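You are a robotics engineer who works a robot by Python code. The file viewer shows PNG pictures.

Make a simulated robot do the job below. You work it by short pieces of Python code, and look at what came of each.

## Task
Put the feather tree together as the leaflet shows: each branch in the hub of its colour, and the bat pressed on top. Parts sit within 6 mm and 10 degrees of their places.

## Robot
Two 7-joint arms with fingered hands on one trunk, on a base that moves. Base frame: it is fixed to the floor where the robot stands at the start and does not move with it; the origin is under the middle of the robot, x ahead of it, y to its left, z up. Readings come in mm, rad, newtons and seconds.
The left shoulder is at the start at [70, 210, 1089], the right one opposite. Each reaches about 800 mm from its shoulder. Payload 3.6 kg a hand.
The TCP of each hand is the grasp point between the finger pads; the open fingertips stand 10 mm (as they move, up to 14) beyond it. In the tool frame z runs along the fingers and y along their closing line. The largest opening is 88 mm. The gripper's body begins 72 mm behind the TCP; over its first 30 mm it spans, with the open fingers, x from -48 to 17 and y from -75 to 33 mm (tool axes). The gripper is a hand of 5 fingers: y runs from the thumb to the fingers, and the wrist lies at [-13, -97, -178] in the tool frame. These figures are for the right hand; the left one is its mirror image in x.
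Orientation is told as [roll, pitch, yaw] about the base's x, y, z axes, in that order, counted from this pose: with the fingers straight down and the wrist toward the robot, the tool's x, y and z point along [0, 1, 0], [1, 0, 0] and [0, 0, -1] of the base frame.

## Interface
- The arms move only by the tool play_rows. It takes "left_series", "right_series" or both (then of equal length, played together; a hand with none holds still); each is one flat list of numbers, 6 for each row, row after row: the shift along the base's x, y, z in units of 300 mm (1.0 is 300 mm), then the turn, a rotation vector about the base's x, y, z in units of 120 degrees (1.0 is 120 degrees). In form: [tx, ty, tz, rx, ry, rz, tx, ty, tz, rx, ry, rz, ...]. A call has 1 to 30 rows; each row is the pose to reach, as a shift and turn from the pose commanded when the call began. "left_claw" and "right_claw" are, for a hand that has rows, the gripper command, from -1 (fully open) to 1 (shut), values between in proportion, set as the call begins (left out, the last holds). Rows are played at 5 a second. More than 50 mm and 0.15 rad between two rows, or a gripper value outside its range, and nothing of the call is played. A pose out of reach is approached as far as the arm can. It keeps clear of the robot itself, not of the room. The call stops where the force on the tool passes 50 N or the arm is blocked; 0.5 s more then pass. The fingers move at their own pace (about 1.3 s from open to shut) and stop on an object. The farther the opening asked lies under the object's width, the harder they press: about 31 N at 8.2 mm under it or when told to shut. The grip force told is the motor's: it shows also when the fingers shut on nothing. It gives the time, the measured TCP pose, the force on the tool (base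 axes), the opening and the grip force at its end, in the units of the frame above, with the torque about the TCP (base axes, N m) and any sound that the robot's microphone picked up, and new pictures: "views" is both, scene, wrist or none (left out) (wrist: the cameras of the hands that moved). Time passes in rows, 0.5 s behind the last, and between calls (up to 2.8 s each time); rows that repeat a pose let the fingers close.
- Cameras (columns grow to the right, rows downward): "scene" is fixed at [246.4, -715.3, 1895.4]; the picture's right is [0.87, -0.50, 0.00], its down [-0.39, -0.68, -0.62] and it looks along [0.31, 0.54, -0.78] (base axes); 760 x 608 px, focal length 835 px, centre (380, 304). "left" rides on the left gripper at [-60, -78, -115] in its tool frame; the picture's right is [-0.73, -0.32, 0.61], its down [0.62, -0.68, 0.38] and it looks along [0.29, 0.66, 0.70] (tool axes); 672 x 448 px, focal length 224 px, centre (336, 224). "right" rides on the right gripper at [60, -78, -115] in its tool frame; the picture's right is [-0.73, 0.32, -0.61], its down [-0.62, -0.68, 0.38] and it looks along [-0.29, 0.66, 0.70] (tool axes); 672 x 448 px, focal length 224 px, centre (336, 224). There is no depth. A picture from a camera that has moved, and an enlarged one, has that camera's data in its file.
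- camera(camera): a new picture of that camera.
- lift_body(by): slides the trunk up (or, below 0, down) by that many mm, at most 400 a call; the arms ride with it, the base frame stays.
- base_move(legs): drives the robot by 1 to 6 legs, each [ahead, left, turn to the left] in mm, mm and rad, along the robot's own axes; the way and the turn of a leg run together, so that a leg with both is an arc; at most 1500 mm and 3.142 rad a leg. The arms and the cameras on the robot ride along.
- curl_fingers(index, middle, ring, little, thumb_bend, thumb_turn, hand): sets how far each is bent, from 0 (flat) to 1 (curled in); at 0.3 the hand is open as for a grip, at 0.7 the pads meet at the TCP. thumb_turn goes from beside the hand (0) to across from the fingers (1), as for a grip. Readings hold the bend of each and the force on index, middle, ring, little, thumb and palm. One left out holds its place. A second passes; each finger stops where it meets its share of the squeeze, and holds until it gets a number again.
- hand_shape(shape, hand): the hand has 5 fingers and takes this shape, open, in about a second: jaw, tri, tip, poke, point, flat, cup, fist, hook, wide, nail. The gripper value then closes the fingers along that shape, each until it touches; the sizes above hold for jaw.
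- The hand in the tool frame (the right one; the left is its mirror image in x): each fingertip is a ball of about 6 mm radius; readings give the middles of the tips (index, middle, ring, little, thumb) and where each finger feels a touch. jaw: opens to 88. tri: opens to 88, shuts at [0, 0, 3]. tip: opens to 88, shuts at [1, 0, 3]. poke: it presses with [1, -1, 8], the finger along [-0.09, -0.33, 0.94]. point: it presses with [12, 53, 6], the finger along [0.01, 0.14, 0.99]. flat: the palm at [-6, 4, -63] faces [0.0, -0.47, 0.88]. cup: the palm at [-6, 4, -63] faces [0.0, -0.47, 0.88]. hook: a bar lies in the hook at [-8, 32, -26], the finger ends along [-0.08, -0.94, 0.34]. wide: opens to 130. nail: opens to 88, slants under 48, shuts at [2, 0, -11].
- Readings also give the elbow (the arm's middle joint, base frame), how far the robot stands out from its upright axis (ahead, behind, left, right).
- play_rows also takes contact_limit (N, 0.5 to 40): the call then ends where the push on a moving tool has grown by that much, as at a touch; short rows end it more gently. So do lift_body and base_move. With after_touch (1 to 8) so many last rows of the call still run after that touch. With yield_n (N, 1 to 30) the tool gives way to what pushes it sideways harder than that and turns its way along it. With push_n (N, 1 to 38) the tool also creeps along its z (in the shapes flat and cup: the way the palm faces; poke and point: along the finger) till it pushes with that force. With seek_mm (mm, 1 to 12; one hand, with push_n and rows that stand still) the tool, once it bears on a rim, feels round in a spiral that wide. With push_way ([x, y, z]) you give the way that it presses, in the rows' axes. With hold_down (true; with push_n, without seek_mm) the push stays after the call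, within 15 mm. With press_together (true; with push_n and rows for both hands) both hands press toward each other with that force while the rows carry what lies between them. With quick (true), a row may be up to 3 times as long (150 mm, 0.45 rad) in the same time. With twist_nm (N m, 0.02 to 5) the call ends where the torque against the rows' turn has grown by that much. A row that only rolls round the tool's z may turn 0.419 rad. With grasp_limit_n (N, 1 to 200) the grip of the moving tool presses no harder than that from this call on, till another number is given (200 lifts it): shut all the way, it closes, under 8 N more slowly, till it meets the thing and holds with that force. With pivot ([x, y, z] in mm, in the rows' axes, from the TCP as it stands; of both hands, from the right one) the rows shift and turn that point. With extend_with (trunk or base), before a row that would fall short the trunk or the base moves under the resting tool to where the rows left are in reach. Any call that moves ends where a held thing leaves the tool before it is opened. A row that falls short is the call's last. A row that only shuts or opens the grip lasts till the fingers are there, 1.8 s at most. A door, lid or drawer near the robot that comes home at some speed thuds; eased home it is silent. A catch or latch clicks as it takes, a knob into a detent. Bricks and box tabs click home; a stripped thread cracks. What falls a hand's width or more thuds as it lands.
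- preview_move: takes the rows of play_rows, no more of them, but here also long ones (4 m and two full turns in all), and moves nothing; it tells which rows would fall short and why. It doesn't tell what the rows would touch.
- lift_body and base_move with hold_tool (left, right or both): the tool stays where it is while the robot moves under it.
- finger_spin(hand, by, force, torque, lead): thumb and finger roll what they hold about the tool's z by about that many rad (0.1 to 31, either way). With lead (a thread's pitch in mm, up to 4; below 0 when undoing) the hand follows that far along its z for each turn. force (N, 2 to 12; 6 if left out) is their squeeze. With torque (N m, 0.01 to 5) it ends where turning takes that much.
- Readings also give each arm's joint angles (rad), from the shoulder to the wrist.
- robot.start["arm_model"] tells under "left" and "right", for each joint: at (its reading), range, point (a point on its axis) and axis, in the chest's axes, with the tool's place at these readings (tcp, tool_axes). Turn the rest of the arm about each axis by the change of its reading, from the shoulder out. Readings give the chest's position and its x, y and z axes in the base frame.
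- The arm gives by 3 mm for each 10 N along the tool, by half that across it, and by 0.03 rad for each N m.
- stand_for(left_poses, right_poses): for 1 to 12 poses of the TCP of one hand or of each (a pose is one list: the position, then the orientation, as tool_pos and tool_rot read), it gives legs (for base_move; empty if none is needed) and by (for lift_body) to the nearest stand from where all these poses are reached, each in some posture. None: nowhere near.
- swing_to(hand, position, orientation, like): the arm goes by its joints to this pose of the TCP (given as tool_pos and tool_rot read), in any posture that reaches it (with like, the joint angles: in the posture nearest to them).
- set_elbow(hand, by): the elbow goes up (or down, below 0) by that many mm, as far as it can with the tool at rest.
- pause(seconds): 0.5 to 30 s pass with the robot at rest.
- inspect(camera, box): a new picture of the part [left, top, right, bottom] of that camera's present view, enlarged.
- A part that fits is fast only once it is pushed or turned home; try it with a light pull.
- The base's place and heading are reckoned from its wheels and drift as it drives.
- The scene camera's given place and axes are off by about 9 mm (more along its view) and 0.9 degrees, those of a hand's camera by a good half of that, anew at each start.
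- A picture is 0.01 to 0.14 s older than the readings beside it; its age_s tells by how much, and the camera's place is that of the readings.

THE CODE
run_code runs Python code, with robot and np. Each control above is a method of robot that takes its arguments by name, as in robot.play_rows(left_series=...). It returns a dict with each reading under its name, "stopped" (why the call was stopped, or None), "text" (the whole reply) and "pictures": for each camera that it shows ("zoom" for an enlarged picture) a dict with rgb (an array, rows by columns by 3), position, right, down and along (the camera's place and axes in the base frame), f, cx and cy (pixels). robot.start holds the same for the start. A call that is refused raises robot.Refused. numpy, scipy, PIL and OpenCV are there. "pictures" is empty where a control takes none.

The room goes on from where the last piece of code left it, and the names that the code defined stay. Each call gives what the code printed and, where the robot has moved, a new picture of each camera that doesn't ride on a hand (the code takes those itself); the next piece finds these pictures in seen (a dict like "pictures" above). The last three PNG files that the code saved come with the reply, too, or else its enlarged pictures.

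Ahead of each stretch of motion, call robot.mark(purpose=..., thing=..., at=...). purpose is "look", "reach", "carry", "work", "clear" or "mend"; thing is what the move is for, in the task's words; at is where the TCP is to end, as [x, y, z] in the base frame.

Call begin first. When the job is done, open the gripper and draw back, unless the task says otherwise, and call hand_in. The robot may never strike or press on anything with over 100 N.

Request:
begin()

```text
The code runs in /workdir/runs/start0.
clock: 0.0
left_tool_pos: [520.2, 147.6, 1093.6]
left_tool_rot: [0.001, 0.002, 0.0]
left_force: [0.5, 0.3, -0.3]
left_ft_torque: [0.03, -0.04, 0.03]
left_grip_width: 87.6
left_grasp_force: 0.0
left_shape: jaw
left_bend: [0.3, 0.3, 0.3, 0.3, 0.3, 0.97]
left_finger forces: [0.0, 0.0, 0.0, 0.1, 0.0, 0.0]
left_fingertips: [[-5.3, 49.1, 2.5], [8.8, 50.0, 3.2], [22.6, 50.1, 0.4], [35.9, 48.3, -15.8], [0.4, -49.6, 1.3]]
left_joint angles: [2.171, 0.78, -1.716, 1.888, 1.484, -1.412, 1.117]
left_elbow: [270.9, 405.4, 1219.4]
right_tool_pos: [496.5, -277.3, 1042.8]
right_tool_rot: [0.0, 0.001, 0.001]
right_force: [0.2, 0.3, -0.3]
right_ft_torque: [0.01, -0.01, -0.02]
right_grip_width: 87.8
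right_grasp_force: 0.1
right_shape: jaw
right_bend: [0.3, 0.3, 0.3, 0.3, 0.3, 0.97]
right_finger forces: [0.0, 0.0, 0.0, 0.0, 0.1, 0.0]
right_fingertips: [[4.6, 49.2, 2.6], [-9.4, 50.1, 3.3], [-23.2, 50.1, -0.1], [-36.1, 48.8, -16.0], [0.5, -49.7, 0.4]]
right_joint angles: [-0.311, 2.218, 0.454, 2.047, 1.653, -0.885, 0.888]
right_elbow: [153.7, -448.9, 1267.3]
trunk travel left (down, up): [-625.0, 315.0]
robot x, y, heading: [-1.0, 1.0, 0.002]
stands out: [583.0, 267.0, 472.0, 527.0]
chest position: [2.8, -1.2, 1088.2]
chest axes: [[1.0, 0.0, -0.0024], [0.0, 1.0, 0.0003], [0.0024, -0.0003, 1.0]]
at 0 s; pictures: scene
```

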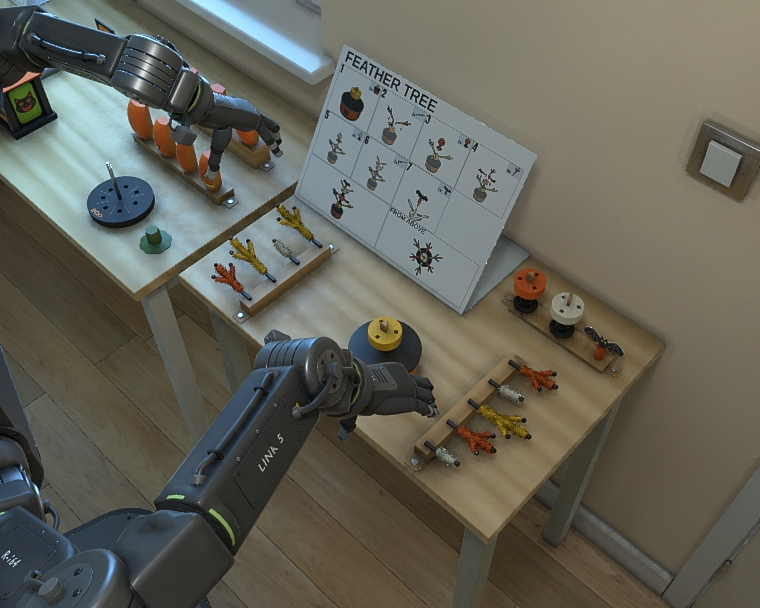

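```python
from PIL import Image
import json
def save(p,name):
    Image.fromarray(p['rgb']).save(name)
print(robot.start.keys())
print({k:v for k,v in robot.start['pictures']['scene'].items() if k!='rgb'})
r=robot.inspect(camera='scene',box=[290,40,540,320]); save(r['pictures']['zoom'],'z1.png')
print(r['text'])
print({k:v for k,v in r['pictures']['zoom'].items() if k!='rgb'}, r['pictures']['zoom']['rgb'].shape)
r=robot.camera(camera='left'); save(r['pictures']['left'],'l.png');L0=r['pictures']['left']
r=robot.camera(camera='right'); save(r['pictures']['right'],'r.png');R0=r['pictures']['right']
print(robot.start['arm_model'])
```

```text
dict_keys(['stopped', 'text', 'clock', 'left_tool_pos', 'left_tool_rot', 'left_force', 'left_ft_torque', 'left_grip_width', 'left_grasp_force', 'left_shape', 'left_bend', 'left_finger forces', 'left_fingertips', 'left_joint angles', 'left_elbow', 'right_tool_pos', 'right_tool_rot', 'right_force', 'right_ft_torque', 'right_grip_width', 'right_grasp_force', 'right_shape', 'right_bend', 'right_finger forces', 'right_fingertips', 'right_joint angles', 'right_elbow', 'trunk travel left (down, up)', 'robot x, y, heading', 'stands out', 'chest position', 'chest axes', 'pictures', 'arm_model'])
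{'position': array([ 246.4, -715.3, 1895.4]), 'right': array([ 0.8669, -0.4986,  0.    ]), 'down': array([-0.3903, -0.6787, -0.6221]), 'along': array([ 0.3102,  0.5393, -0.7829]), 'f': 835.2, 'cx': 380.0, 'cy': 304.0, 'age_s': 0.118}
2.17 times; it has an f, cx and cy of its own
{'position': array([ 246.4, -715.3, 1895.4]), 'right': array([ 0.8669, -0.4986,  0.    ]), 'down': array([-0.3903, -0.6787, -0.6221]), 'along': array([ 0.3102,  0.5393, -0.7829]), 'f': 1813.6, 'cx': 304.0, 'cy': 573.3, 'age_s': 0.118} (608, 760, 3)
{'left': {'at': [2.17154, 0.78034, -1.71636, 1.8888, 1.48283, -1.41215, 1.11788], 'range': [[-1.15192, 2.96706], [-0.40143, 2.56563], [-2.56563, 2.56563], [0.03491, 2.51327], [-2.86234, 2.86234], [-1.41372, 1.41372], [-3.00197, 3.00197]], 'point': [[67.3, 142.7, 0.3], [67.3, 210.7, 0.2], [121.2, 275.4, 37.3], [265.9, 406.1, 131.9], [329.1, 336.4, 158.2], [416.1, 160.6, 185.1], [449.4, 160.6, 141.3]], 'axis': [[0.0, -1.0, 0.0003], [-0.5673, 0.0003, 0.8235], [-0.5852, -0.7037, -0.4029], [0.4772, 0.1028, -0.8728], [-0.4397, 0.8878, -0.1359], [-0.716, -0.4378, -0.5438], [-0.6049, 0.0002, 0.7963]], 'slides': [False, False, False, False, False, False, False], 'tcp': [513.7, 148.0, 7.6], 'tool_axes': [[-0.0001, 1.0, -0.0003], [1.0, 0.0001, 0.0039], [0.0039, -0.0003, -1.0]]}, 'right': {'at': [-0.30997, 2.21814, 0.45326, 2.04727, 1.65318, -0.88471, 0.8889], 'range': [[-1.15192, 2.96706], [-0.40143, 2.56563], [-2.56563, 2.56563], [0.03491, 2.51327], [-2.86234, 2.86234], [-1.41372, 1.41372], [-3.00197, 3.00197]], 'point': [[67.3, -142.0, 0.4], [67.3, -209.9, 0.4], [84.1, -283.3, 53.3], [151.4, -446.9, 178.6], [240.8, -408.0, 174.7], [393.6, -289.1, 133.1], [426.9, -289.1, 89.3]], 'axis': [[0.0, -1.0, 0.0003], [-0.9531, 0.0001, 0.3027], [0.1825, -0.7975, 0.575], [-0.2003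, 0.5424, 0.8159], [0.7716, 0.6005, -0.2098], [0.6182, -0.6302, 0.4698], [0.6048, -0.0004, -0.7964]], 'slides': [False, False, False, False, False, False, False], 'tcp': [491.2, -276.6, -44.3], 'tool_axes': [[0.0003, 1.0, -0.0003], [1.0, -0.0003, 0.0037], [0.0037, -0.0003, -1.0]]}}
at 0 s; pictures: z1.png, l.png, r.png
```

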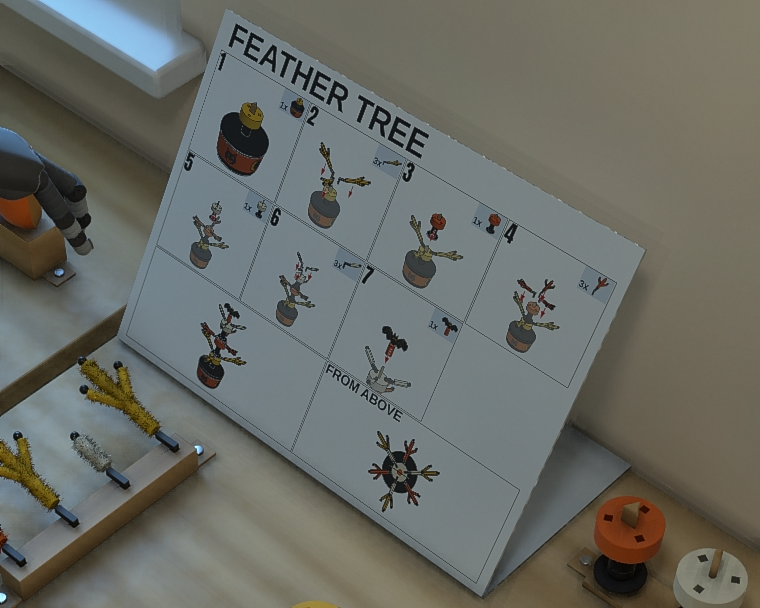

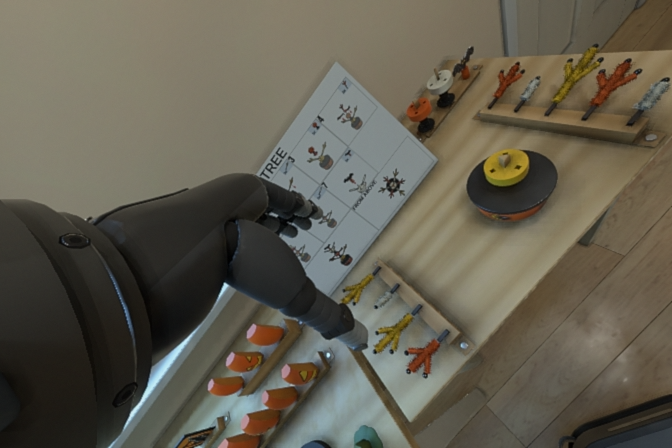

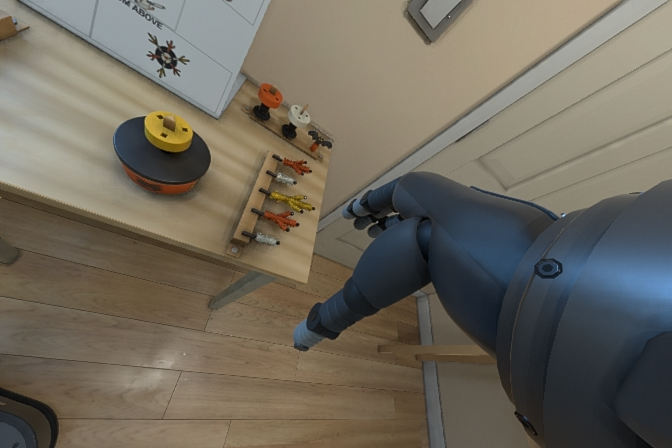

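```python
def zoom(cam,box,name=None):
    r=robot.inspect(camera=cam,box=box); p=r['pictures']['zoom']
    if name: save(p,name)
    return p
Z={}
Z['a']=zoom('scene',[325,60,435,150],'z1.png')
Z['b']=zoom('scene',[415,115,530,210],'z2.png')
Z['c']=zoom('scene',[305,120,410,230],'z3.png')
```

```text
at 0 s; pictures: z1.png, z2.png, z3.png
```

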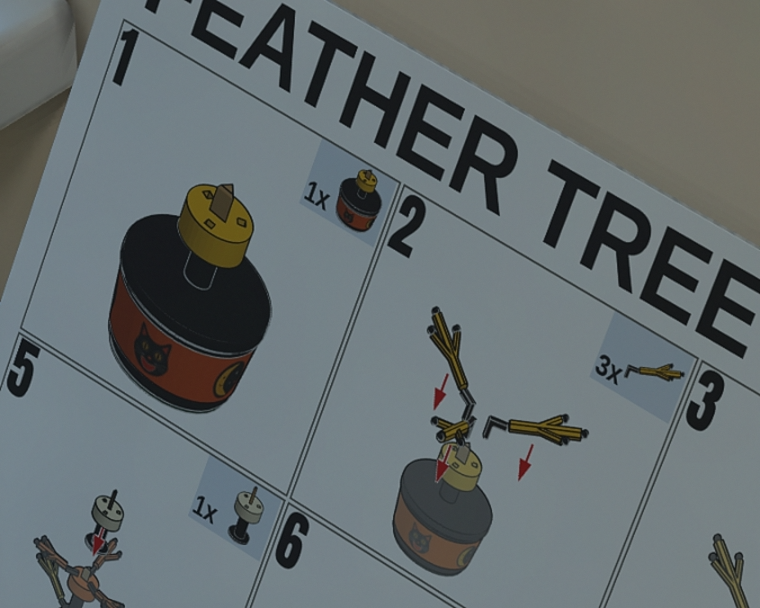

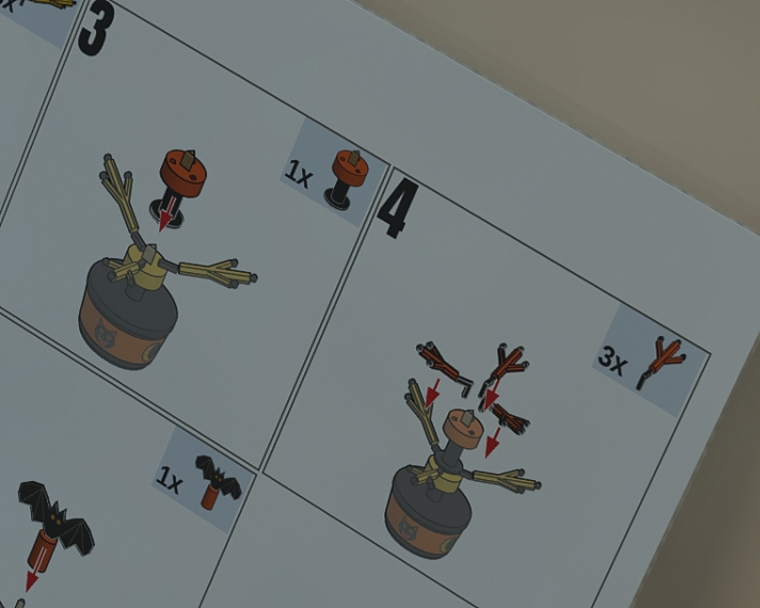

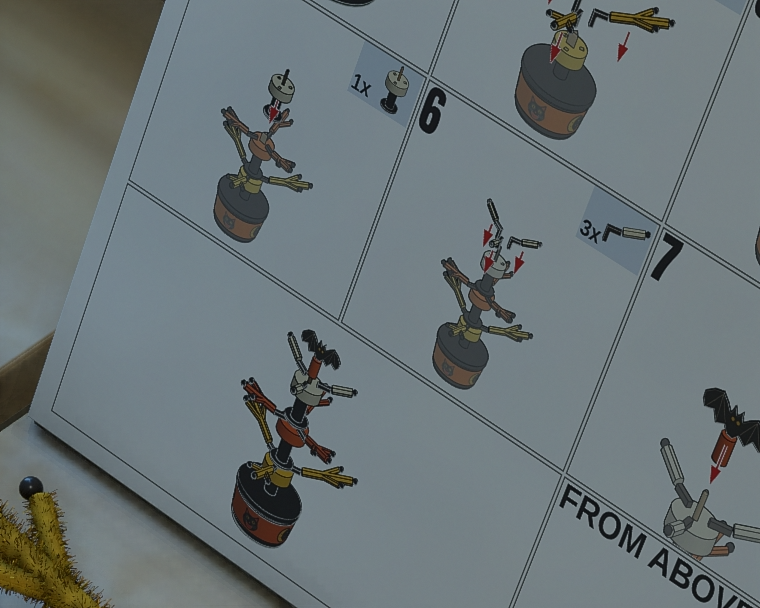

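```python
Z['d']=zoom('scene',[375,180,485,285],'z1.png')
Z['hubs']=zoom('scene',[500,255,630,385],'z2.png')
Z['base']=zoom('scene',[335,300,435,390],'z3.png')
```

```text
at 0 s; pictures: z1.png, z2.png, z3.png
```

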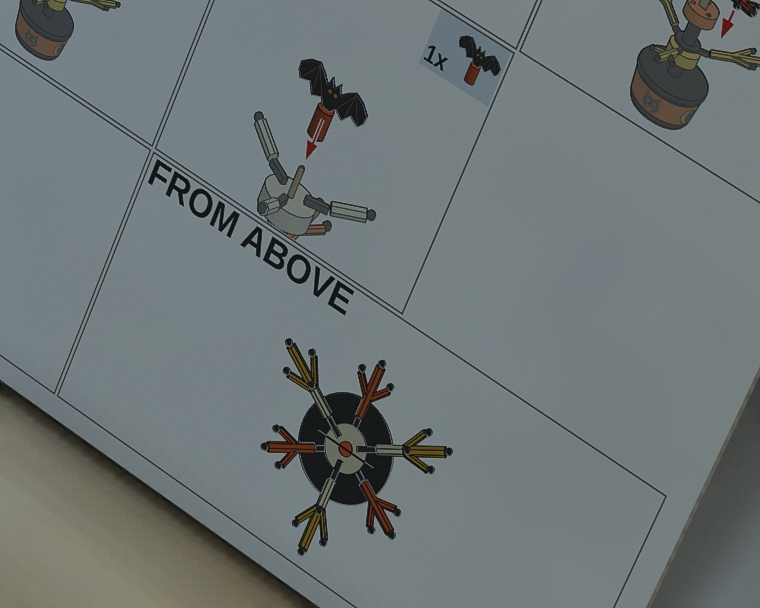

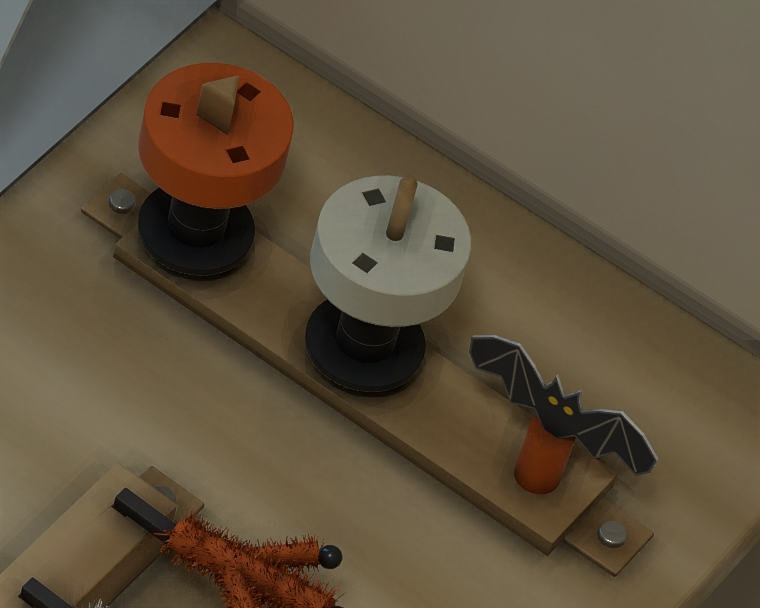

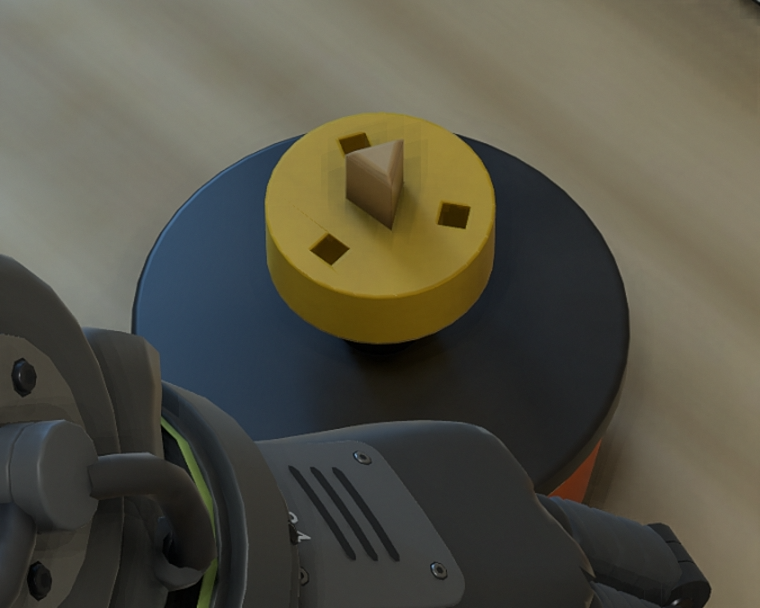

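```python
Z['lr']=zoom('scene',[200,195,345,325],'z1.png')
Z['rr']=zoom('scene',[400,345,570,480],'z2.png')
```

```text
at 0 s; pictures: z1.png, z2.png
```

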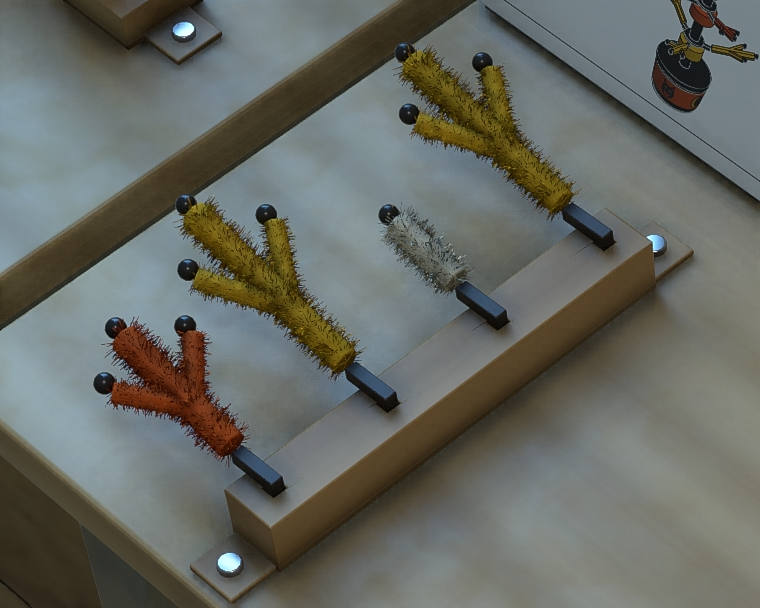

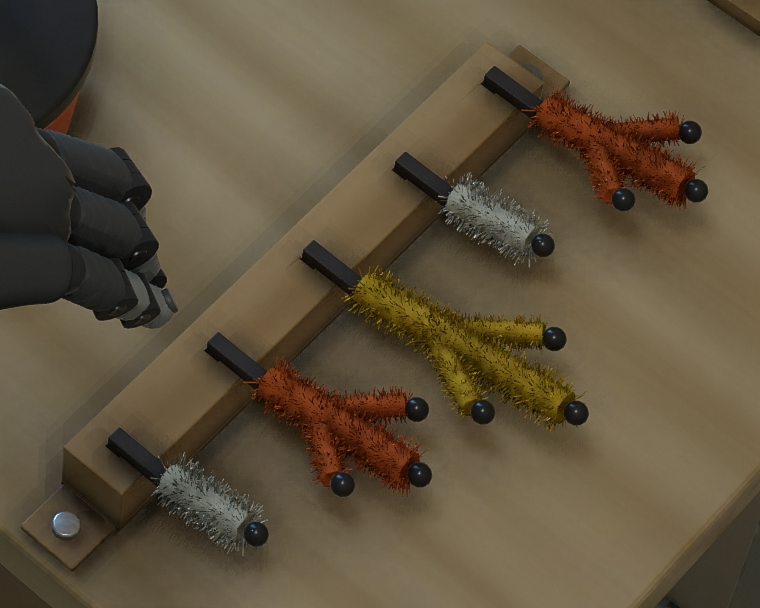

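```python
zoom('scene',[375,95,425,150],'z1.png')
zoom('scene',[320,170,365,225],'z2.png')
zoom('scene',[400,233,450,280],'z3.png')
```

```text
at 0 s; pictures: z1.png, z2.png, z3.png
```

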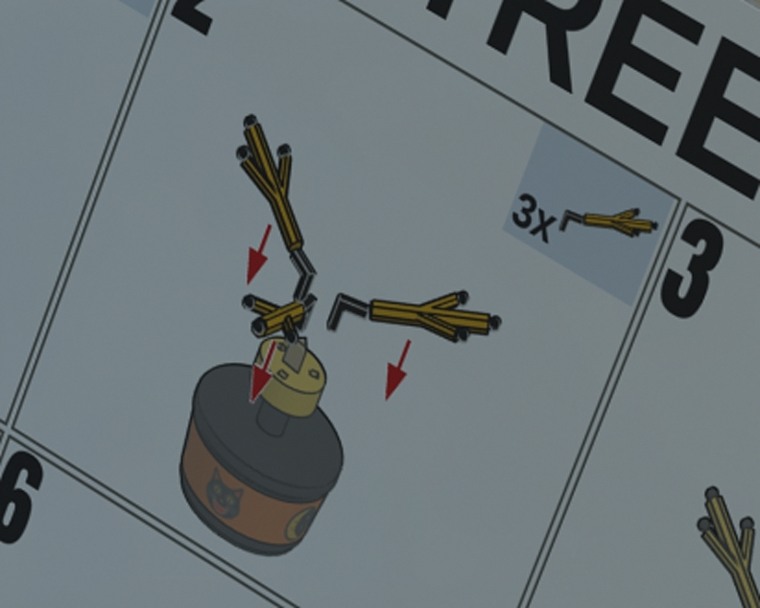

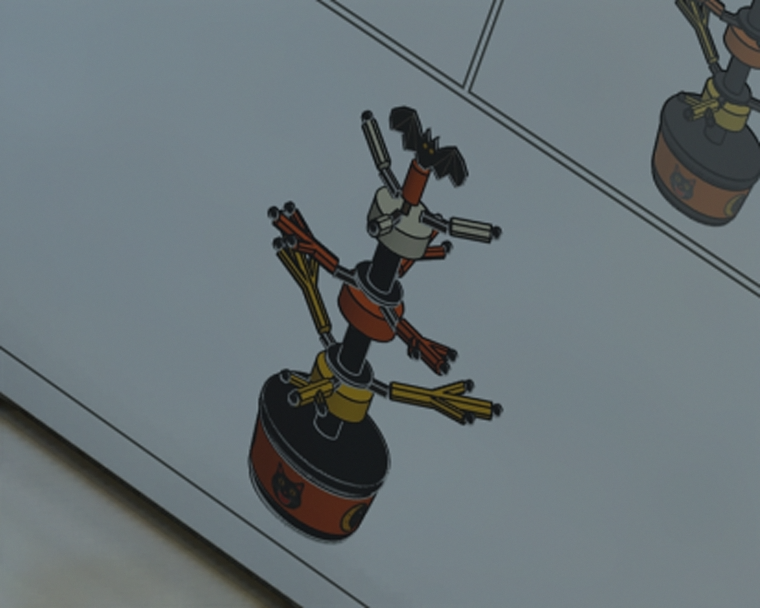

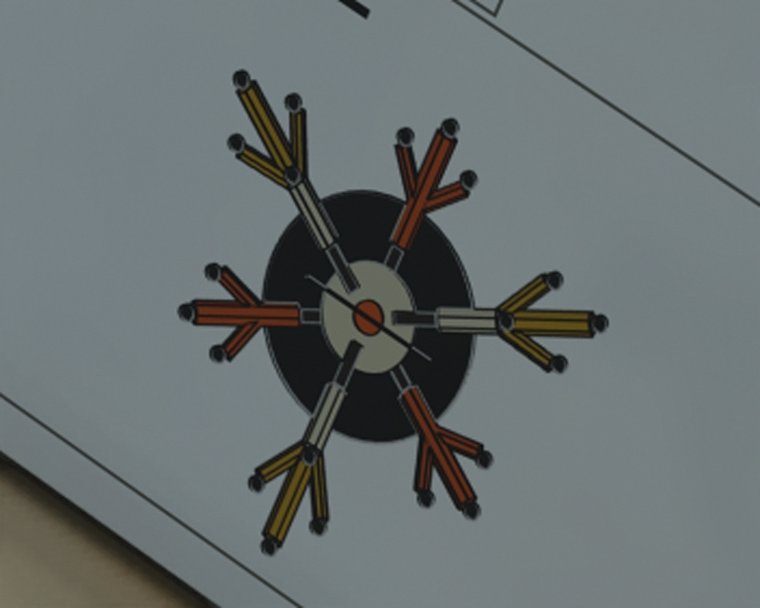

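```python
Z['L_base']=zoom('left',[455,135,570,230],'z1.png')
Z['L_rr']=zoom('left',[470,30,672,160],'z2.png')
Z['L_lr']=zoom('left',[330,250,490,390],'z3.png')
```

```text
at 0 s; pictures: z1.png, z2.png, z3.png
```

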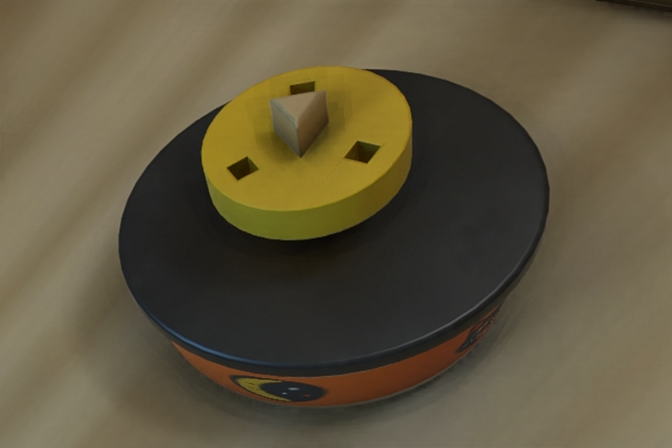

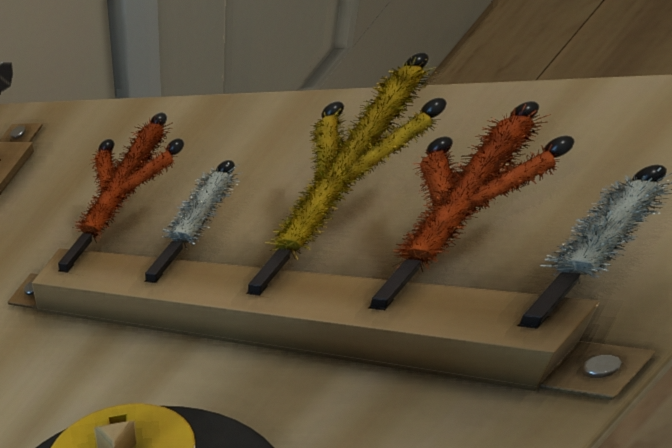

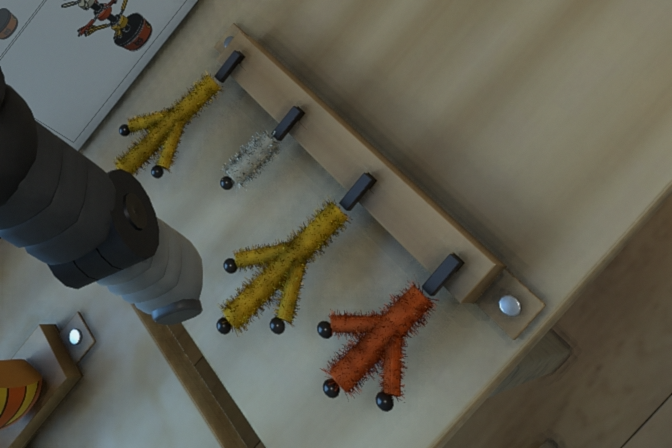

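```python
Z['R_base']=zoom('right',[100,100,225,200],'z1.png')
Z['R_rr']=zoom('right',[210,140,340,265],'z2.png')
Z['R_hubs']=zoom('right',[235,70,345,170],'z3.png')
```

```text
at 0 s; pictures: z1.png, z2.png, z3.png
```

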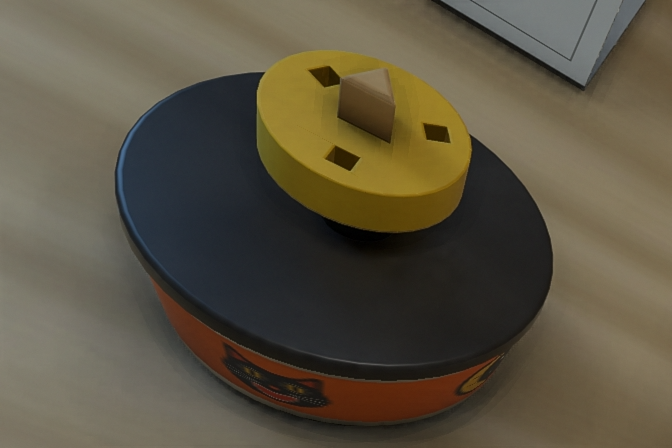

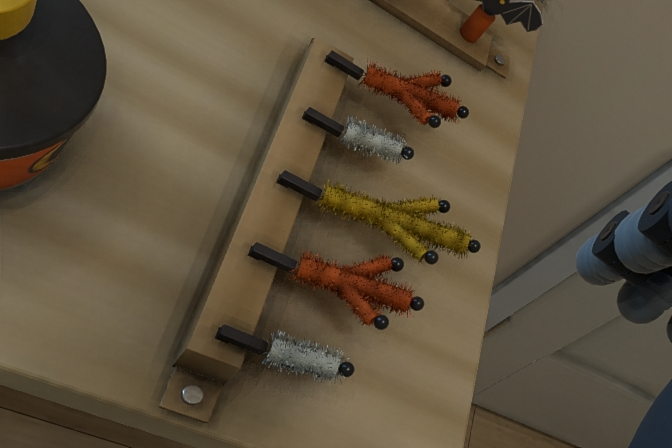

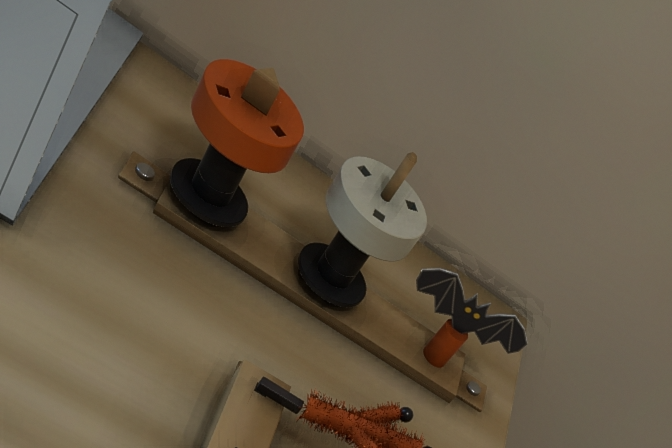

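```python
def ray(p,u,v):
    d=p['along']+p['right']*(u-p['cx'])/p['f']+p['down']*(v-p['cy'])/p['f']
    return np.array(p['position'],float),d/np.linalg.norm(d)
def tri(obs):
    A=np.zeros((3,3));b=np.zeros(3);rs=[]
    for p,u,v in obs:
        o,d=ray(p,u,v);M=np.eye(3)-np.outer(d,d);A+=M;b+=M@o;rs.append((o,M))
    x=np.linalg.solve(A,b)
    return x,[round(float(np.linalg.norm(M@(x-o))),1) for o,M in rs]
def proj(p,X):
    d=np.asarray(X,float)-p['position']
    z=d@p['along']
    return np.stack([p['cx']+p['f']*(d@p['right'])/z,p['cy']+p['f']*(d@p['down'])/z],-1)
np.set_printoptions(precision=2,suppress=True,linewidth=160)
F={
'yh_A':[('base',329,248),('L_base',363,152),('R_base',342,158)],
'yh_B':[('base',454,215),('L_base',303,86),('R_base',436,133)],
'yh_C':[('base',354,143),('L_base',242,168),('R_base',325,76)],
'r1_tip':[('rr',256,533),('L_rr',650,173),('R_rr',346,369)],
'r2_tip':[('rr',419,474),('L_rr',526,109),('R_rr',417,303)],
'r3_tip':[('rr',576,412),('L_rr',417,61),('R_rr',474,246)],
'r4_tip':[('rr',543,244),('L_rr',226,166),('R_rr',407,153)],
'r5_tip':[('rr',696,190),('L_rr',158,119),('R_rr',462,112)],
'r3_a':[('rr',483,411),('L_rr',434,107),('R_rr',431,257)],
'r3_b':[('rr',554,338),('L_rr',333,109),('R_rr',444,206)],
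'r_screw':[('rr',66,524),('L_rr',602,365),('R_rr',192,394)],
'l_screw':[('lr',230,564),('L_lr',509,305)],
'l1_tip':[('lr',115,327),('L_lr',331,388)],
'l2_tip':[('lr',185,204),('L_lr',224,325)],
'l3_tip':[('lr',388,213),('L_lr',227,182)],
'h_screw1':[('hubs',122,200),('R_hubs',145,171)],
'h_screw2':[('hubs',612,533),('R_hubs',473,388)],
'o_h1':[('hubs',171,110),('R_hubs',223,91)],
'o_h2':[('hubs',237,154),('R_hubs',278,131)],
'w_h1':[('hubs',374,197),('R_hubs',364,171)],
'w_h2':[('hubs',364,263),('R_hubs',379,216)],
'w_h3':[('hubs',444,243),('R_hubs',411,205)],
}
for k,v in F.items():
    print(k,*tri([(Z[a],u,w) for a,u,w in v]))
print({k:v for k,v in L0.items() if k!='rgb'})
print({k:v for k,v in R0.items() if k!='rgb'})
```

```text
yh_A [620.76 -59.45 857.37] [4.6, 1.2, 5.2]
yh_B [649.83 -66.08 858.62] [4.3, 2.0, 5.4]
yh_C [640.64 -36.75 857.47] [4.9, 1.4, 5.5]
r1_tip [ 629.5  -275.24  796.01] [3.0, 2.1, 4.8]
r2_tip [ 685.25 -286.51  802.12] [3.2, 1.8, 4.8]
r3_tip [ 740.89 -295.8   807.16] [3.7, 1.6, 5.0]
r4_tip [ 775.25 -232.84  795.54] [4.1, 1.6, 5.5]
r5_tip [ 831.62 -243.85  801.  ] [4.0, 1.7, 5.5]
r3_a [ 716.03 -278.68  803.54] [3.7, 1.5, 4.9]
r3_b [ 752.98 -268.12  803.79] [3.7, 1.7, 5.2]
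r_screw [ 588.97 -225.56  758.38] [3.2, 2.0, 4.8]
l_screw [476.36 163.43 760.97] [0.8, 0.8]
l1_tip [475.67 250.44 807.07] [1.1, 1.1]
l2_tip [520.71 286.63 816.03] [1.0, 1.0]
l3_tip [587.45 253.73 805.57] [0.2, 0.2]
h_screw1 [900.01 -37.05 754.45] [5.5, 5.5]
h_screw2 [ 957.99 -246.1   758.18] [5.3, 5.3]
o_h1 [897.28 -55.95 828.18] [5.1, 5.1]
o_h2 [904.3  -85.12 829.52] [5.3, 5.3]
w_h1 [ 933.74 -124.81  829.81] [5.3, 5.3]
w_h2 [ 911.71 -147.02  830.95] [5.3, 5.3]
w_h3 [ 941.47 -153.49  830.63] [5.1, 5.1]
{'position': array([ 440.4,   87. , 1207.1]), 'right': array([-0.32, -0.73, -0.61]), 'down': array([-0.68,  0.62, -0.38]), 'along': array([ 0.66,  0.29, -0.7 ]), 'f': 223.6, 'cx': 336.0, 'cy': 224.0, 'age_s': 0.043}
{'position': array([ 418.3, -217. , 1154.4]), 'right': array([ 0.32, -0.73,  0.61]), 'down': array([-0.68, -0.62, -0.38]), 'along': array([ 0.66, -0.29, -0.7 ]), 'f': 223.6, 'cx': 336.0, 'cy': 224.0, 'age_s': 0.034}
at 0 s; pictures: none, as the robot has not moved
```

```python
zoom('right',[270,180,440,370],'z1.png')
zoom('scene',[325,370,450,450],'z2.png')
zoom('scene',[195,100,300,200],'z3.png')
```

```text
at 0 s; pictures: z1.png, z2.png, z3.png
```

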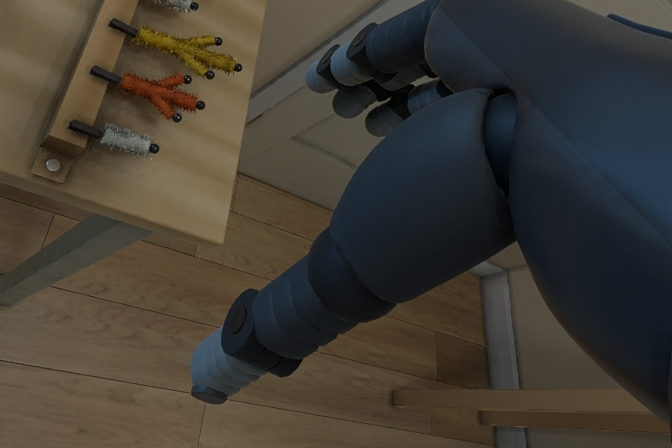

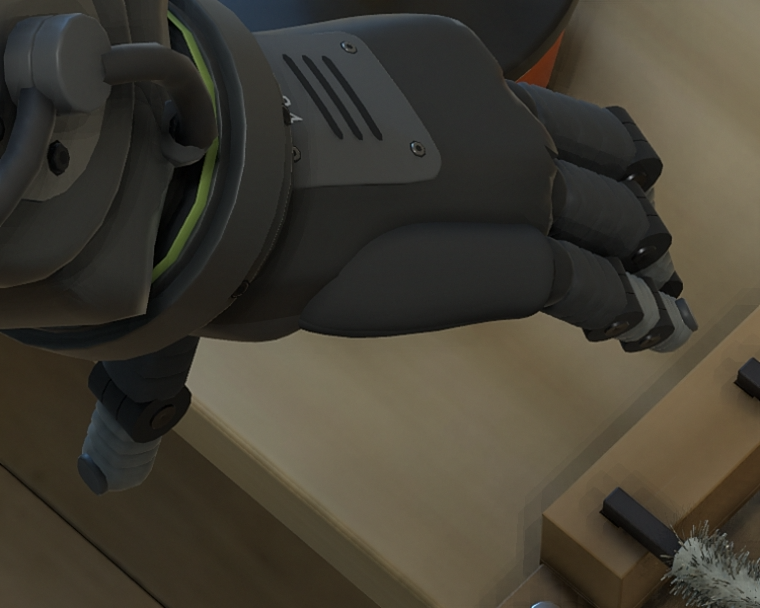

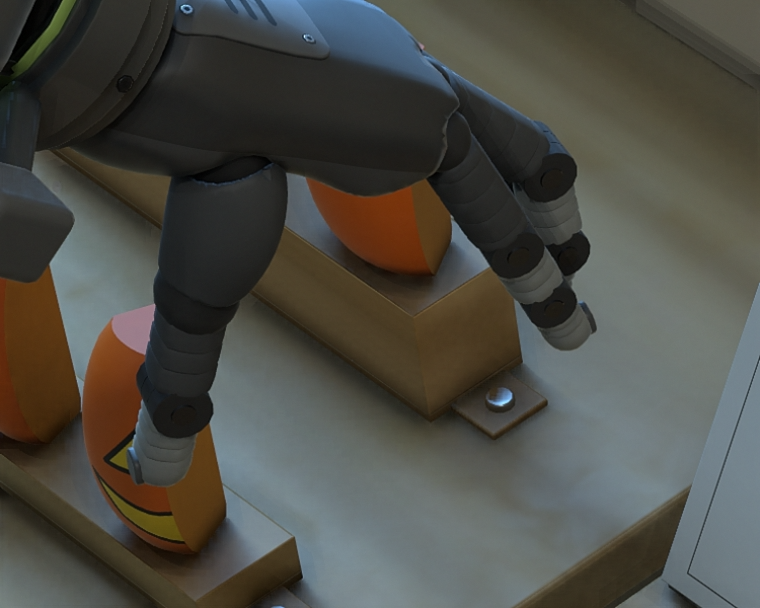

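```python
Z['s1']=zoom('scene',[415,430,475,478],'z1.png')
Z['s2']=zoom('left',[590,70,672,135],'z2.png')
Z['s3']=zoom('right',[230,215,290,255],'z3.png')
```

```text
at 0 s; pictures: z1.png, z2.png, z3.png
```

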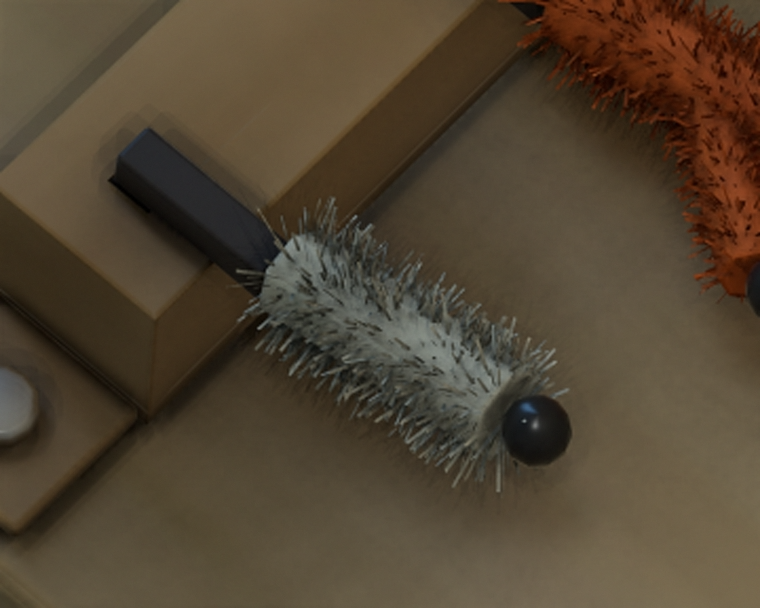

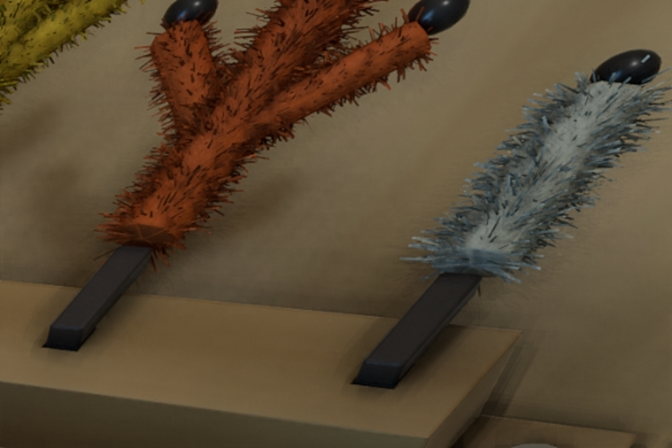

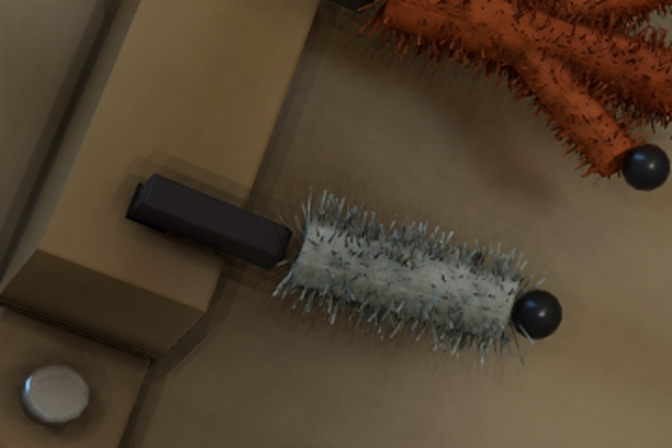

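```python
import cv2, pickle, time
from scipy.spatial.transform import Rotation as Rot
from scipy.optimize import least_squares
from scipy.ndimage import map_coordinates, gaussian_filter, gaussian_filter1d
SZ={'scene':(760,608),'left':(672,448),'right':(672,448)}
OFF={c:np.zeros(6) for c in SZ}   # camera offsets: shift (cam axes), rotvec (cam axes)
def camR(p):
    M=np.array([p['right'],p['down'],p['along']],float).T
    U,_,Vt=np.linalg.svd(M);return U@Vt
def pose_of(p,off=None):
    o=OFF[p['cam']] if off is None else off
    R=camR(p);return np.array(p['position'],float)+R@o[:3],R@Rot.from_rotvec(o[3:]).as_matrix()
def P(p,X,off=None):
    t,R=pose_of(p,off);d=(np.asarray(X,float)-t)@R
    return np.stack([p['cx']+p['f']*d[...,0]/d[...,2],p['cy']+p['f']*d[...,1]/d[...,2]],-1)
def RAY(p,u,v):
    t,R=pose_of(p);d=R@np.array([(u-p['cx'])/p['f'],(v-p['cy'])/p['f'],1]);return t,d/np.linalg.norm(d)
def TRI(obs):
    A=np.zeros((3,3));b=np.zeros(3);rs=[]
    for p,u,v in obs:
        o,d=RAY(p,u,v);M=np.eye(3)-np.outer(d,d);A+=M;b+=M@o;rs.append((o,M))
    x=np.linalg.solve(A,b)
    return x,[round(float(np.linalg.norm(M@(x-o))),2) for o,M in rs]
def ONZ(p,u,v,z):
    o,d=RAY(p,u,v);return o+d*(z-o[2])/d[2]
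def shot(cam):
    p=robot.camera(camera=cam)['pictures'][cam];p['cam']=cam;return p
def zoom(cam,box,name=None):
    r=robot.inspect(camera=cam,box=[int(b) for b in box]); p=r['pictures']['zoom'];p['cam']=cam
    if name: save(p,name)
    return p
def zat(full,X,k=6,name=None):
    cam=full['cam'];W,H=SZ[cam];u,v=P(full,X);w,h=W/k,H/k
    l=np.clip(u-w/2,0,W-w);t=np.clip(v-h/2,0,H-h)
    return zoom(cam,[round(l),round(t),round(l+w),round(t+h)],name)
for k,p in Z.items():
    p['cam']='left' if k.startswith('L_') or k=='s2' else 'right' if k.startswith('R_') or k=='s3' else 'scene'
S0,L0,R0=shot('scene'),shot('left'),shot('right')
# coarse first adjustment from the hand-picked points
names=list(F);X0=np.array([TRI([(Z[a],u,w) for a,u,w in F[k]])[0] for k in names])
SIG={'scene':np.array([5,5,9,.009,.009,.009]),'left':np.array([3,3,5,.005,.005,.005]),'right':np.array([3,3,5,.005,.005,.005])}
cams=['scene','left','right']
def res(x):
    o={c:x[6*i:6*i+6] for i,c in enumerate(cams)};X=x[18:].reshape(-1,3);r=[]
    for i,k in enumerate(names):
        for a,u,w in F[k]: r+=list(P(Z[a],X[i],o[Z[a]['cam']])-[u,w])
    for c in cams:r+=list(o[c]/SIG[c])
    return np.array(r)
s=least_squares(res,np.r_[np.zeros(18),X0.ravel()])
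for i,c in enumerate(cams):OFF[c]=s.x[6*i:6*i+6];print(c,OFF[c][:3],np.degrees(OFF[c][3:]))
print(np.std(s.fun[:-18]))
X1=dict(zip(names,s.x[18:].reshape(-1,3)))
for k in names:print(k,X1[k])
```

```text
scene [ 0.78  1.69 -2.47] [-0.17  0.06  0.08]
left [1.53 0.86 0.49] [-0.07  0.15 -0.1 ]
right [ 0.39 -2.07 -2.08] [0.09 0.   0.19]
0.36856991193229904
yh_A [620.87 -60.55 856.24]
yh_B [650.05 -67.15 857.28]
yh_C [640.65 -37.91 856.64]
r1_tip [ 630.87 -277.48  791.95]
r2_tip [ 686.87 -288.86  798.39]
r3_tip [ 742.76 -298.14  803.78]
r4_tip [ 777.03 -234.83  792.6 ]
r5_tip [ 833.52 -245.93  798.17]
r3_a [ 717.76 -280.97  800.14]
r3_b [ 754.78 -270.24  800.49]
r_screw [ 589.92 -227.37  754.18]
l_screw [476.07 163.01 751.75]
l1_tip [475.77 252.37 796.19]
l2_tip [522.14 291.19 802.14]
l3_tip [589.95 257.05 792.3 ]
h_screw1 [900.26 -39.32 755.07]
h_screw2 [ 961.57 -247.86  755.18]
o_h1 [896.62 -58.71 829.7 ]
o_h2 [904.37 -87.46 830.3 ]
w_h1 [ 934.5  -126.92  829.89]
w_h2 [ 913.07 -148.86  830.4 ]
w_h3 [ 942.7  -155.5   830.22]
at 0 s; pictures: none, as the robot has not moved
```

```python
def gray(p):
    if 'g' not in p: p['g']=gaussian_filter(np.log(p['rgb'].astype(float).mean(2)+12),0.8)
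    return p['g']
def bead_fit(p,X,r=3.75,win=0.5):
    """silhouette fit of a dark ball near X; gives pixel of its middle, angular radius*dist, inliers"""
    g=gray(p);t,R=pose_of(p);c=(np.asarray(X)-t)@R;D=np.linalg.norm(c);c=c/D;a=r/D
    for it,w in enumerate([win,0.25,0.15]):
        e1=np.cross(c,[0,1,0]);e1/=np.linalg.norm(e1);e2=np.cross(c,e1)
        th=np.linspace(0,2*np.pi,72,endpoint=False);rr=a*np.linspace(1-w,1+w,41)
        d=c[None,None]+rr[None,:,None]*(np.cos(th)[:,None,None]*e1+np.sin(th)[:,None,None]*e2)
        u=p['cx']+p['f']*d[...,0]/d[...,2];v=p['cy']+p['f']*d[...,1]/d[...,2]
        if u.min()<1 or v.min()<1 or u.max()>g.shape[1]-2 or v.max()>g.shape[0]-2: return None
        I=np.exp(map_coordinates(g,[v-0.5,u-0.5],order=1));G=np.gradient(gaussian_filter1d(I,1.5,axis=1),axis=1)
        sc=G/(I+10);j=sc[:,2:-2].argmax(1)+2
        j=np.array([max(2,jj-3)+G[i,max(2,jj-3):min(39,jj+4)].argmax() for i,jj in enumerate(j)])
        ii=np.arange(72);y0,y1,y2=G[ii,j-1],G[ii,j],G[ii,j+1];dj=np.clip(0.5*(y0-y2)/np.minimum(y0-2*y1+y2,-1e-9),-.5,.5)
        rad=np.interp(j+dj,np.arange(41),rr);pts=np.c_[rad*np.cos(th),rad*np.sin(th)]/a*r
        f=lambda x:np.hypot(pts[:,0]-x[0],pts[:,1]-x[1])-x[2]
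        best=None
        for x0 in [(0,0),(.8,0),(-.8,0),(0,.8),(0,-.8)] if it==0 else [(0,0)]:
            s=least_squares(lambda x:np.r_[f(x),(x[2]-r)*3],[*x0,r],loss='cauchy',f_scale=0.12)
            if best is None or s.cost<best.cost:best=s
        x=best.x;c=c+(x[0]*e1+x[1]*e2)*a/r;c/=np.linalg.norm(c)
    return np.array([p['cx']+p['f']*c[0]/c[2],p['cy']+p['f']*c[1]/c[2]]),x[2],(np.abs(f(x))<0.2).mean()
B0={}
px={'r1':[(256,533)],'r2':[(419,474),(342,484),(417,408)],'r3':[(576,412),(483,411),(554,338)],'r4':[(543,244)],'r5':[(696,190),(623,199),(689,131)],
    'l1':[(115,327),(104,383),(185,325)],'l2':[(185,204),(188,269),(266,214)],'l3':[(388,213)],'l4':[(404,52),(409,114),(482,62)]}
col={'r1':'w','r2':'o','r3':'y','r4':'w','r5':'o','l1':'o','l2':'y','l3':'w','l4':'y'}
zz={'w':[792.3],'o':[797.5,795,795],'y':[803,800,800]}
for b,l in px.items():
    for i,(u,v) in enumerate(l):B0[b,i]=ONZ(Z['rr' if b[0]=='r' else 'lr'],u,v,zz[col[b]][i])
def inview(full,X,m=4):
    t,R=pose_of(full)
    if (np.asarray(X)-t)@R[:,2]<10:return False
    u,v=P(full,X);W,H=SZ[full['cam']];return m<u<W-m and m<v<H-m
OBS=[]
def lite(p):return {k:v for k,v in p.items() if k not in('rgb','g')}
t0=time.time()
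for full in (S0,L0,R0):
    for k,X in B0.items():
        if not inview(full,X):continue
        p=zat(full,X);f=bead_fit(p,X,3.75,0.6)
        if f is None:continue
        print(full['cam'],k,f[0]-P(p,X),round(f[1],2),round(f[2],2))
        if f[2]>0.45:OBS.append(dict(p=lite(p),k=k,uv=f[0],ep=0,q=f[2],r=f[1]))
print(time.time()-t0)
save(p,'z1.png')
```

```text
scene ('r1', 0) [0.56 1.57] 4.01 0.99
scene ('r2', 0) [1.29 1.35] 4.03 0.99
scene ('r2', 1) [1.17 0.94] 4.0 1.0
scene ('r2', 2) [-0.25  1.99] 4.09 0.97
scene ('r3', 0) [0.59 1.54] 4.06 0.99
scene ('r3', 1) [-0.25  1.82] 4.01 1.0
scene ('r3', 2) [0.53 1.31] 4.08 0.97
scene ('r4', 0) [0.1  1.78] 4.04 1.0
scene ('r5', 0) [0.7  0.89] 4.05 0.96
scene ('r5', 1) [0.9  1.12] 3.96 0.99
scene ('r5', 2) [1.1  1.73] 4.1 0.94
scene ('l1', 0) [1.09 1.44] 4.06 0.78
scene ('l1', 1) [0.73 0.49] 4.09 0.86
scene ('l1', 2) [0.37 1.68] 4.11 0.83
scene ('l2', 0) [0.3  2.42] 3.48 0.62
scene ('l2', 1) [0.25 1.05] 4.08 0.85
scene ('l2', 2) [0.09 0.83] 4.04 0.78
scene ('l3', 0) [0.82 0.85] 3.69 0.6
scene ('l4', 0) [1.27 1.64] 3.78 0.42
scene ('l4', 1) [0.36 0.12] 4.08 0.86
scene ('l4', 2) [0.29 0.6 ] 4.05 0.82
left ('r2', 0) [0.14 1.55] 4.05 0.78
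left ('r2', 1) [ 2.51 -1.14] 4.06 0.82
left ('r2', 2) [ 5.09 -1.22] 4.08 0.82
left ('r3', 0) [ 3.56 -0.5 ] 3.79 0.62
left ('r3', 1) [1.33 2.33] 4.05 0.81
left ('r3', 2) [0.91 2.08] 4.06 0.86
left ('r4', 0) [1.   1.79] 3.69 0.65
left ('r5', 0) [1.95 0.05] 4.0 0.81
left ('r5', 1) [ 3.48 -2.08] 4.06 0.86
left ('r5', 2) [ 4.25 -2.91] 4.03 0.89
left ('l1', 0) [-1.78  1.37] 4.03 0.97
left ('l1', 1) [-2.34  1.55] 4.05 0.9
left ('l1', 2) [-0.51  2.38] 4.03 0.85
left ('l2', 0) [-1.84  1.14] 4.02 0.88
left ('l2', 1) [-2.51  2.78] 4.02 0.96
left ('l2', 2) [-2.19  2.82] 4.0 0.88
left ('l3', 0) [-0.46  2.11] 3.98 0.86
left ('l4', 0) [-2.59  0.15] 4.02 0.58
left ('l4', 1) [-2.34  2.8 ] 4.01 0.92
left ('l4', 2) [-1.51  2.66] 3.97 0.83
right ('r1', 0) [-0.13  0.66] 4.03 0.94
right ('r2', 0) [1.88 0.95] 4.05 0.94
right ('r2', 1) [3.13 0.82] 4.05 0.96
right ('r2', 2) [2.85 1.8 ] 4.03 0.83
right ('r3', 0) [2.24 1.29] 4.01 0.85
right ('r3', 1) [1.21 1.23] 4.05 1.0
right ('r3', 2) [1.47 0.92] 4.02 0.81
right ('r4', 0) [0.34 1.22] 4.02 0.96
right ('r5', 0) [1.99 0.7 ] 4.01 0.97
right ('r5', 1) [3.12 0.64] 4.05 0.96
right ('r5', 2) [3.74 1.04] 4.02 0.79
61.29510426521301
at 0 s; pictures: z1.png
```

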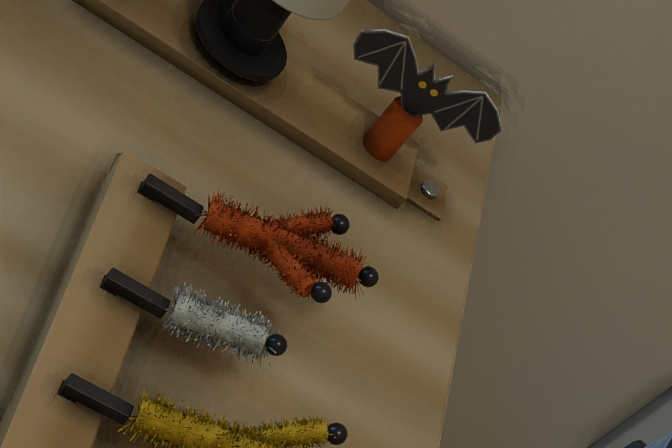

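```python
OBS=[o for o in OBS if o['r']>3.9]
keys=sorted({o['k'] for o in OBS});ki={k:i for i,k in enumerate(keys)}
def res(x):
    o={c:x[6*i:6*i+6] for i,c in enumerate(cams)};X=x[18:].reshape(-1,3);r=[]
    for ob in OBS: r+=list((P(ob['p'],X[ki[ob['k']]],o[ob['p']['cam']])-ob['uv'])/0.3)
    for c in cams:r+=list(o[c]/SIG[c])
    # like branches stand equally high
    for c in 'woy':
        for j in ([0],[1,2]):
            z=[X[ki[k]][2] for k in keys if col[k[0]]==c and k[1] in j]
            if z:r+=list((np.array(z)-np.mean(z))/0.2)
    return np.array(r)
s=least_squares(res,np.r_[np.concatenate([OFF[c] for c in cams]),np.array([B0[k] for k in keys]).ravel()],loss='soft_l1')
for i,c in enumerate(cams):OFF[c]=s.x[6*i:6*i+6];print(c,OFF[c][:3],np.degrees(OFF[c][3:]))
print(np.std(s.fun[:2*len(OBS)])*0.3)
B1=dict(zip(keys,s.x[18:].reshape(-1,3)))
for k in keys:print(k,B1[k])
d=B1['r4',0]-B1['r1',0];print(np.degrees(np.arctan2(d[1],d[0])),np.linalg.norm(d))
d=B1['r5',0]-B1['r2',0];print(np.degrees(np.arctan2(d[1],d[0])),np.linalg.norm(d))
d=B1['l4',1]-B1['l2',1];print(np.degrees(np.arctan2(d[1],d[0])),np.linalg.norm(d))
cov=np.linalg.inv(s.jac.T@s.jac);print(np.sqrt(np.diag(cov))[:21])
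```

```text
scene [ 3.97  1.98 -1.25] [-0.17 -0.16  0.28]
left [ 0.99  0.36 -1.11] [-0.16  0.28  0.02]
right [-0.73 -1.59 -2.92] [ 0.   -0.03  0.16]
0.051431617716523534
('l1', 0) [473.8  251.67 798.71]
('l1', 1) [459.96 230.48 796.86]
('l1', 2) [496.91 241.22 796.79]
('l2', 0) [520.25 290.81 804.21]
('l2', 1) [508.31 262.96 800.87]
('l2', 2) [545.28 273.84 800.9 ]
('l3', 0) [588.14 257.41 792.61]
('l4', 0) [628.04 322.5  804.21]
('l4', 1) [615.35 294.24 800.86]
('l4', 2) [652.33 305.11 800.88]
('r1', 0) [ 628.02 -277.07  792.61]
('r2', 0) [ 684.17 -288.46  798.6 ]
('r2', 1) [ 660.99 -277.99  796.84]
('r2', 2) [ 697.99 -267.15  796.83]
('r3', 0) [ 739.72 -297.81  804.21]
('r3', 1) [ 714.6  -280.7   800.94]
('r3', 2) [ 751.62 -269.94  800.86]
('r4', 0) [ 774.02 -234.5   792.61]
('r5', 0) [ 830.11 -245.88  798.68]
('r5', 1) [ 807.03 -235.38  796.84]
('r5', 2) [ 843.89 -224.56  796.91]
16.257800720698164 152.0778476034471
16.263884547081464 152.0212796989632
16.29060414277762 111.51953110710224
[3.88 2.7  7.76 0.   0.   0.   2.55 2.43 3.71 0.   0.   0.   2.34 2.53 3.65 0.   0.   0.   3.34 3.78 5.18]
at 0 s; pictures: none, as the robot has not moved
```

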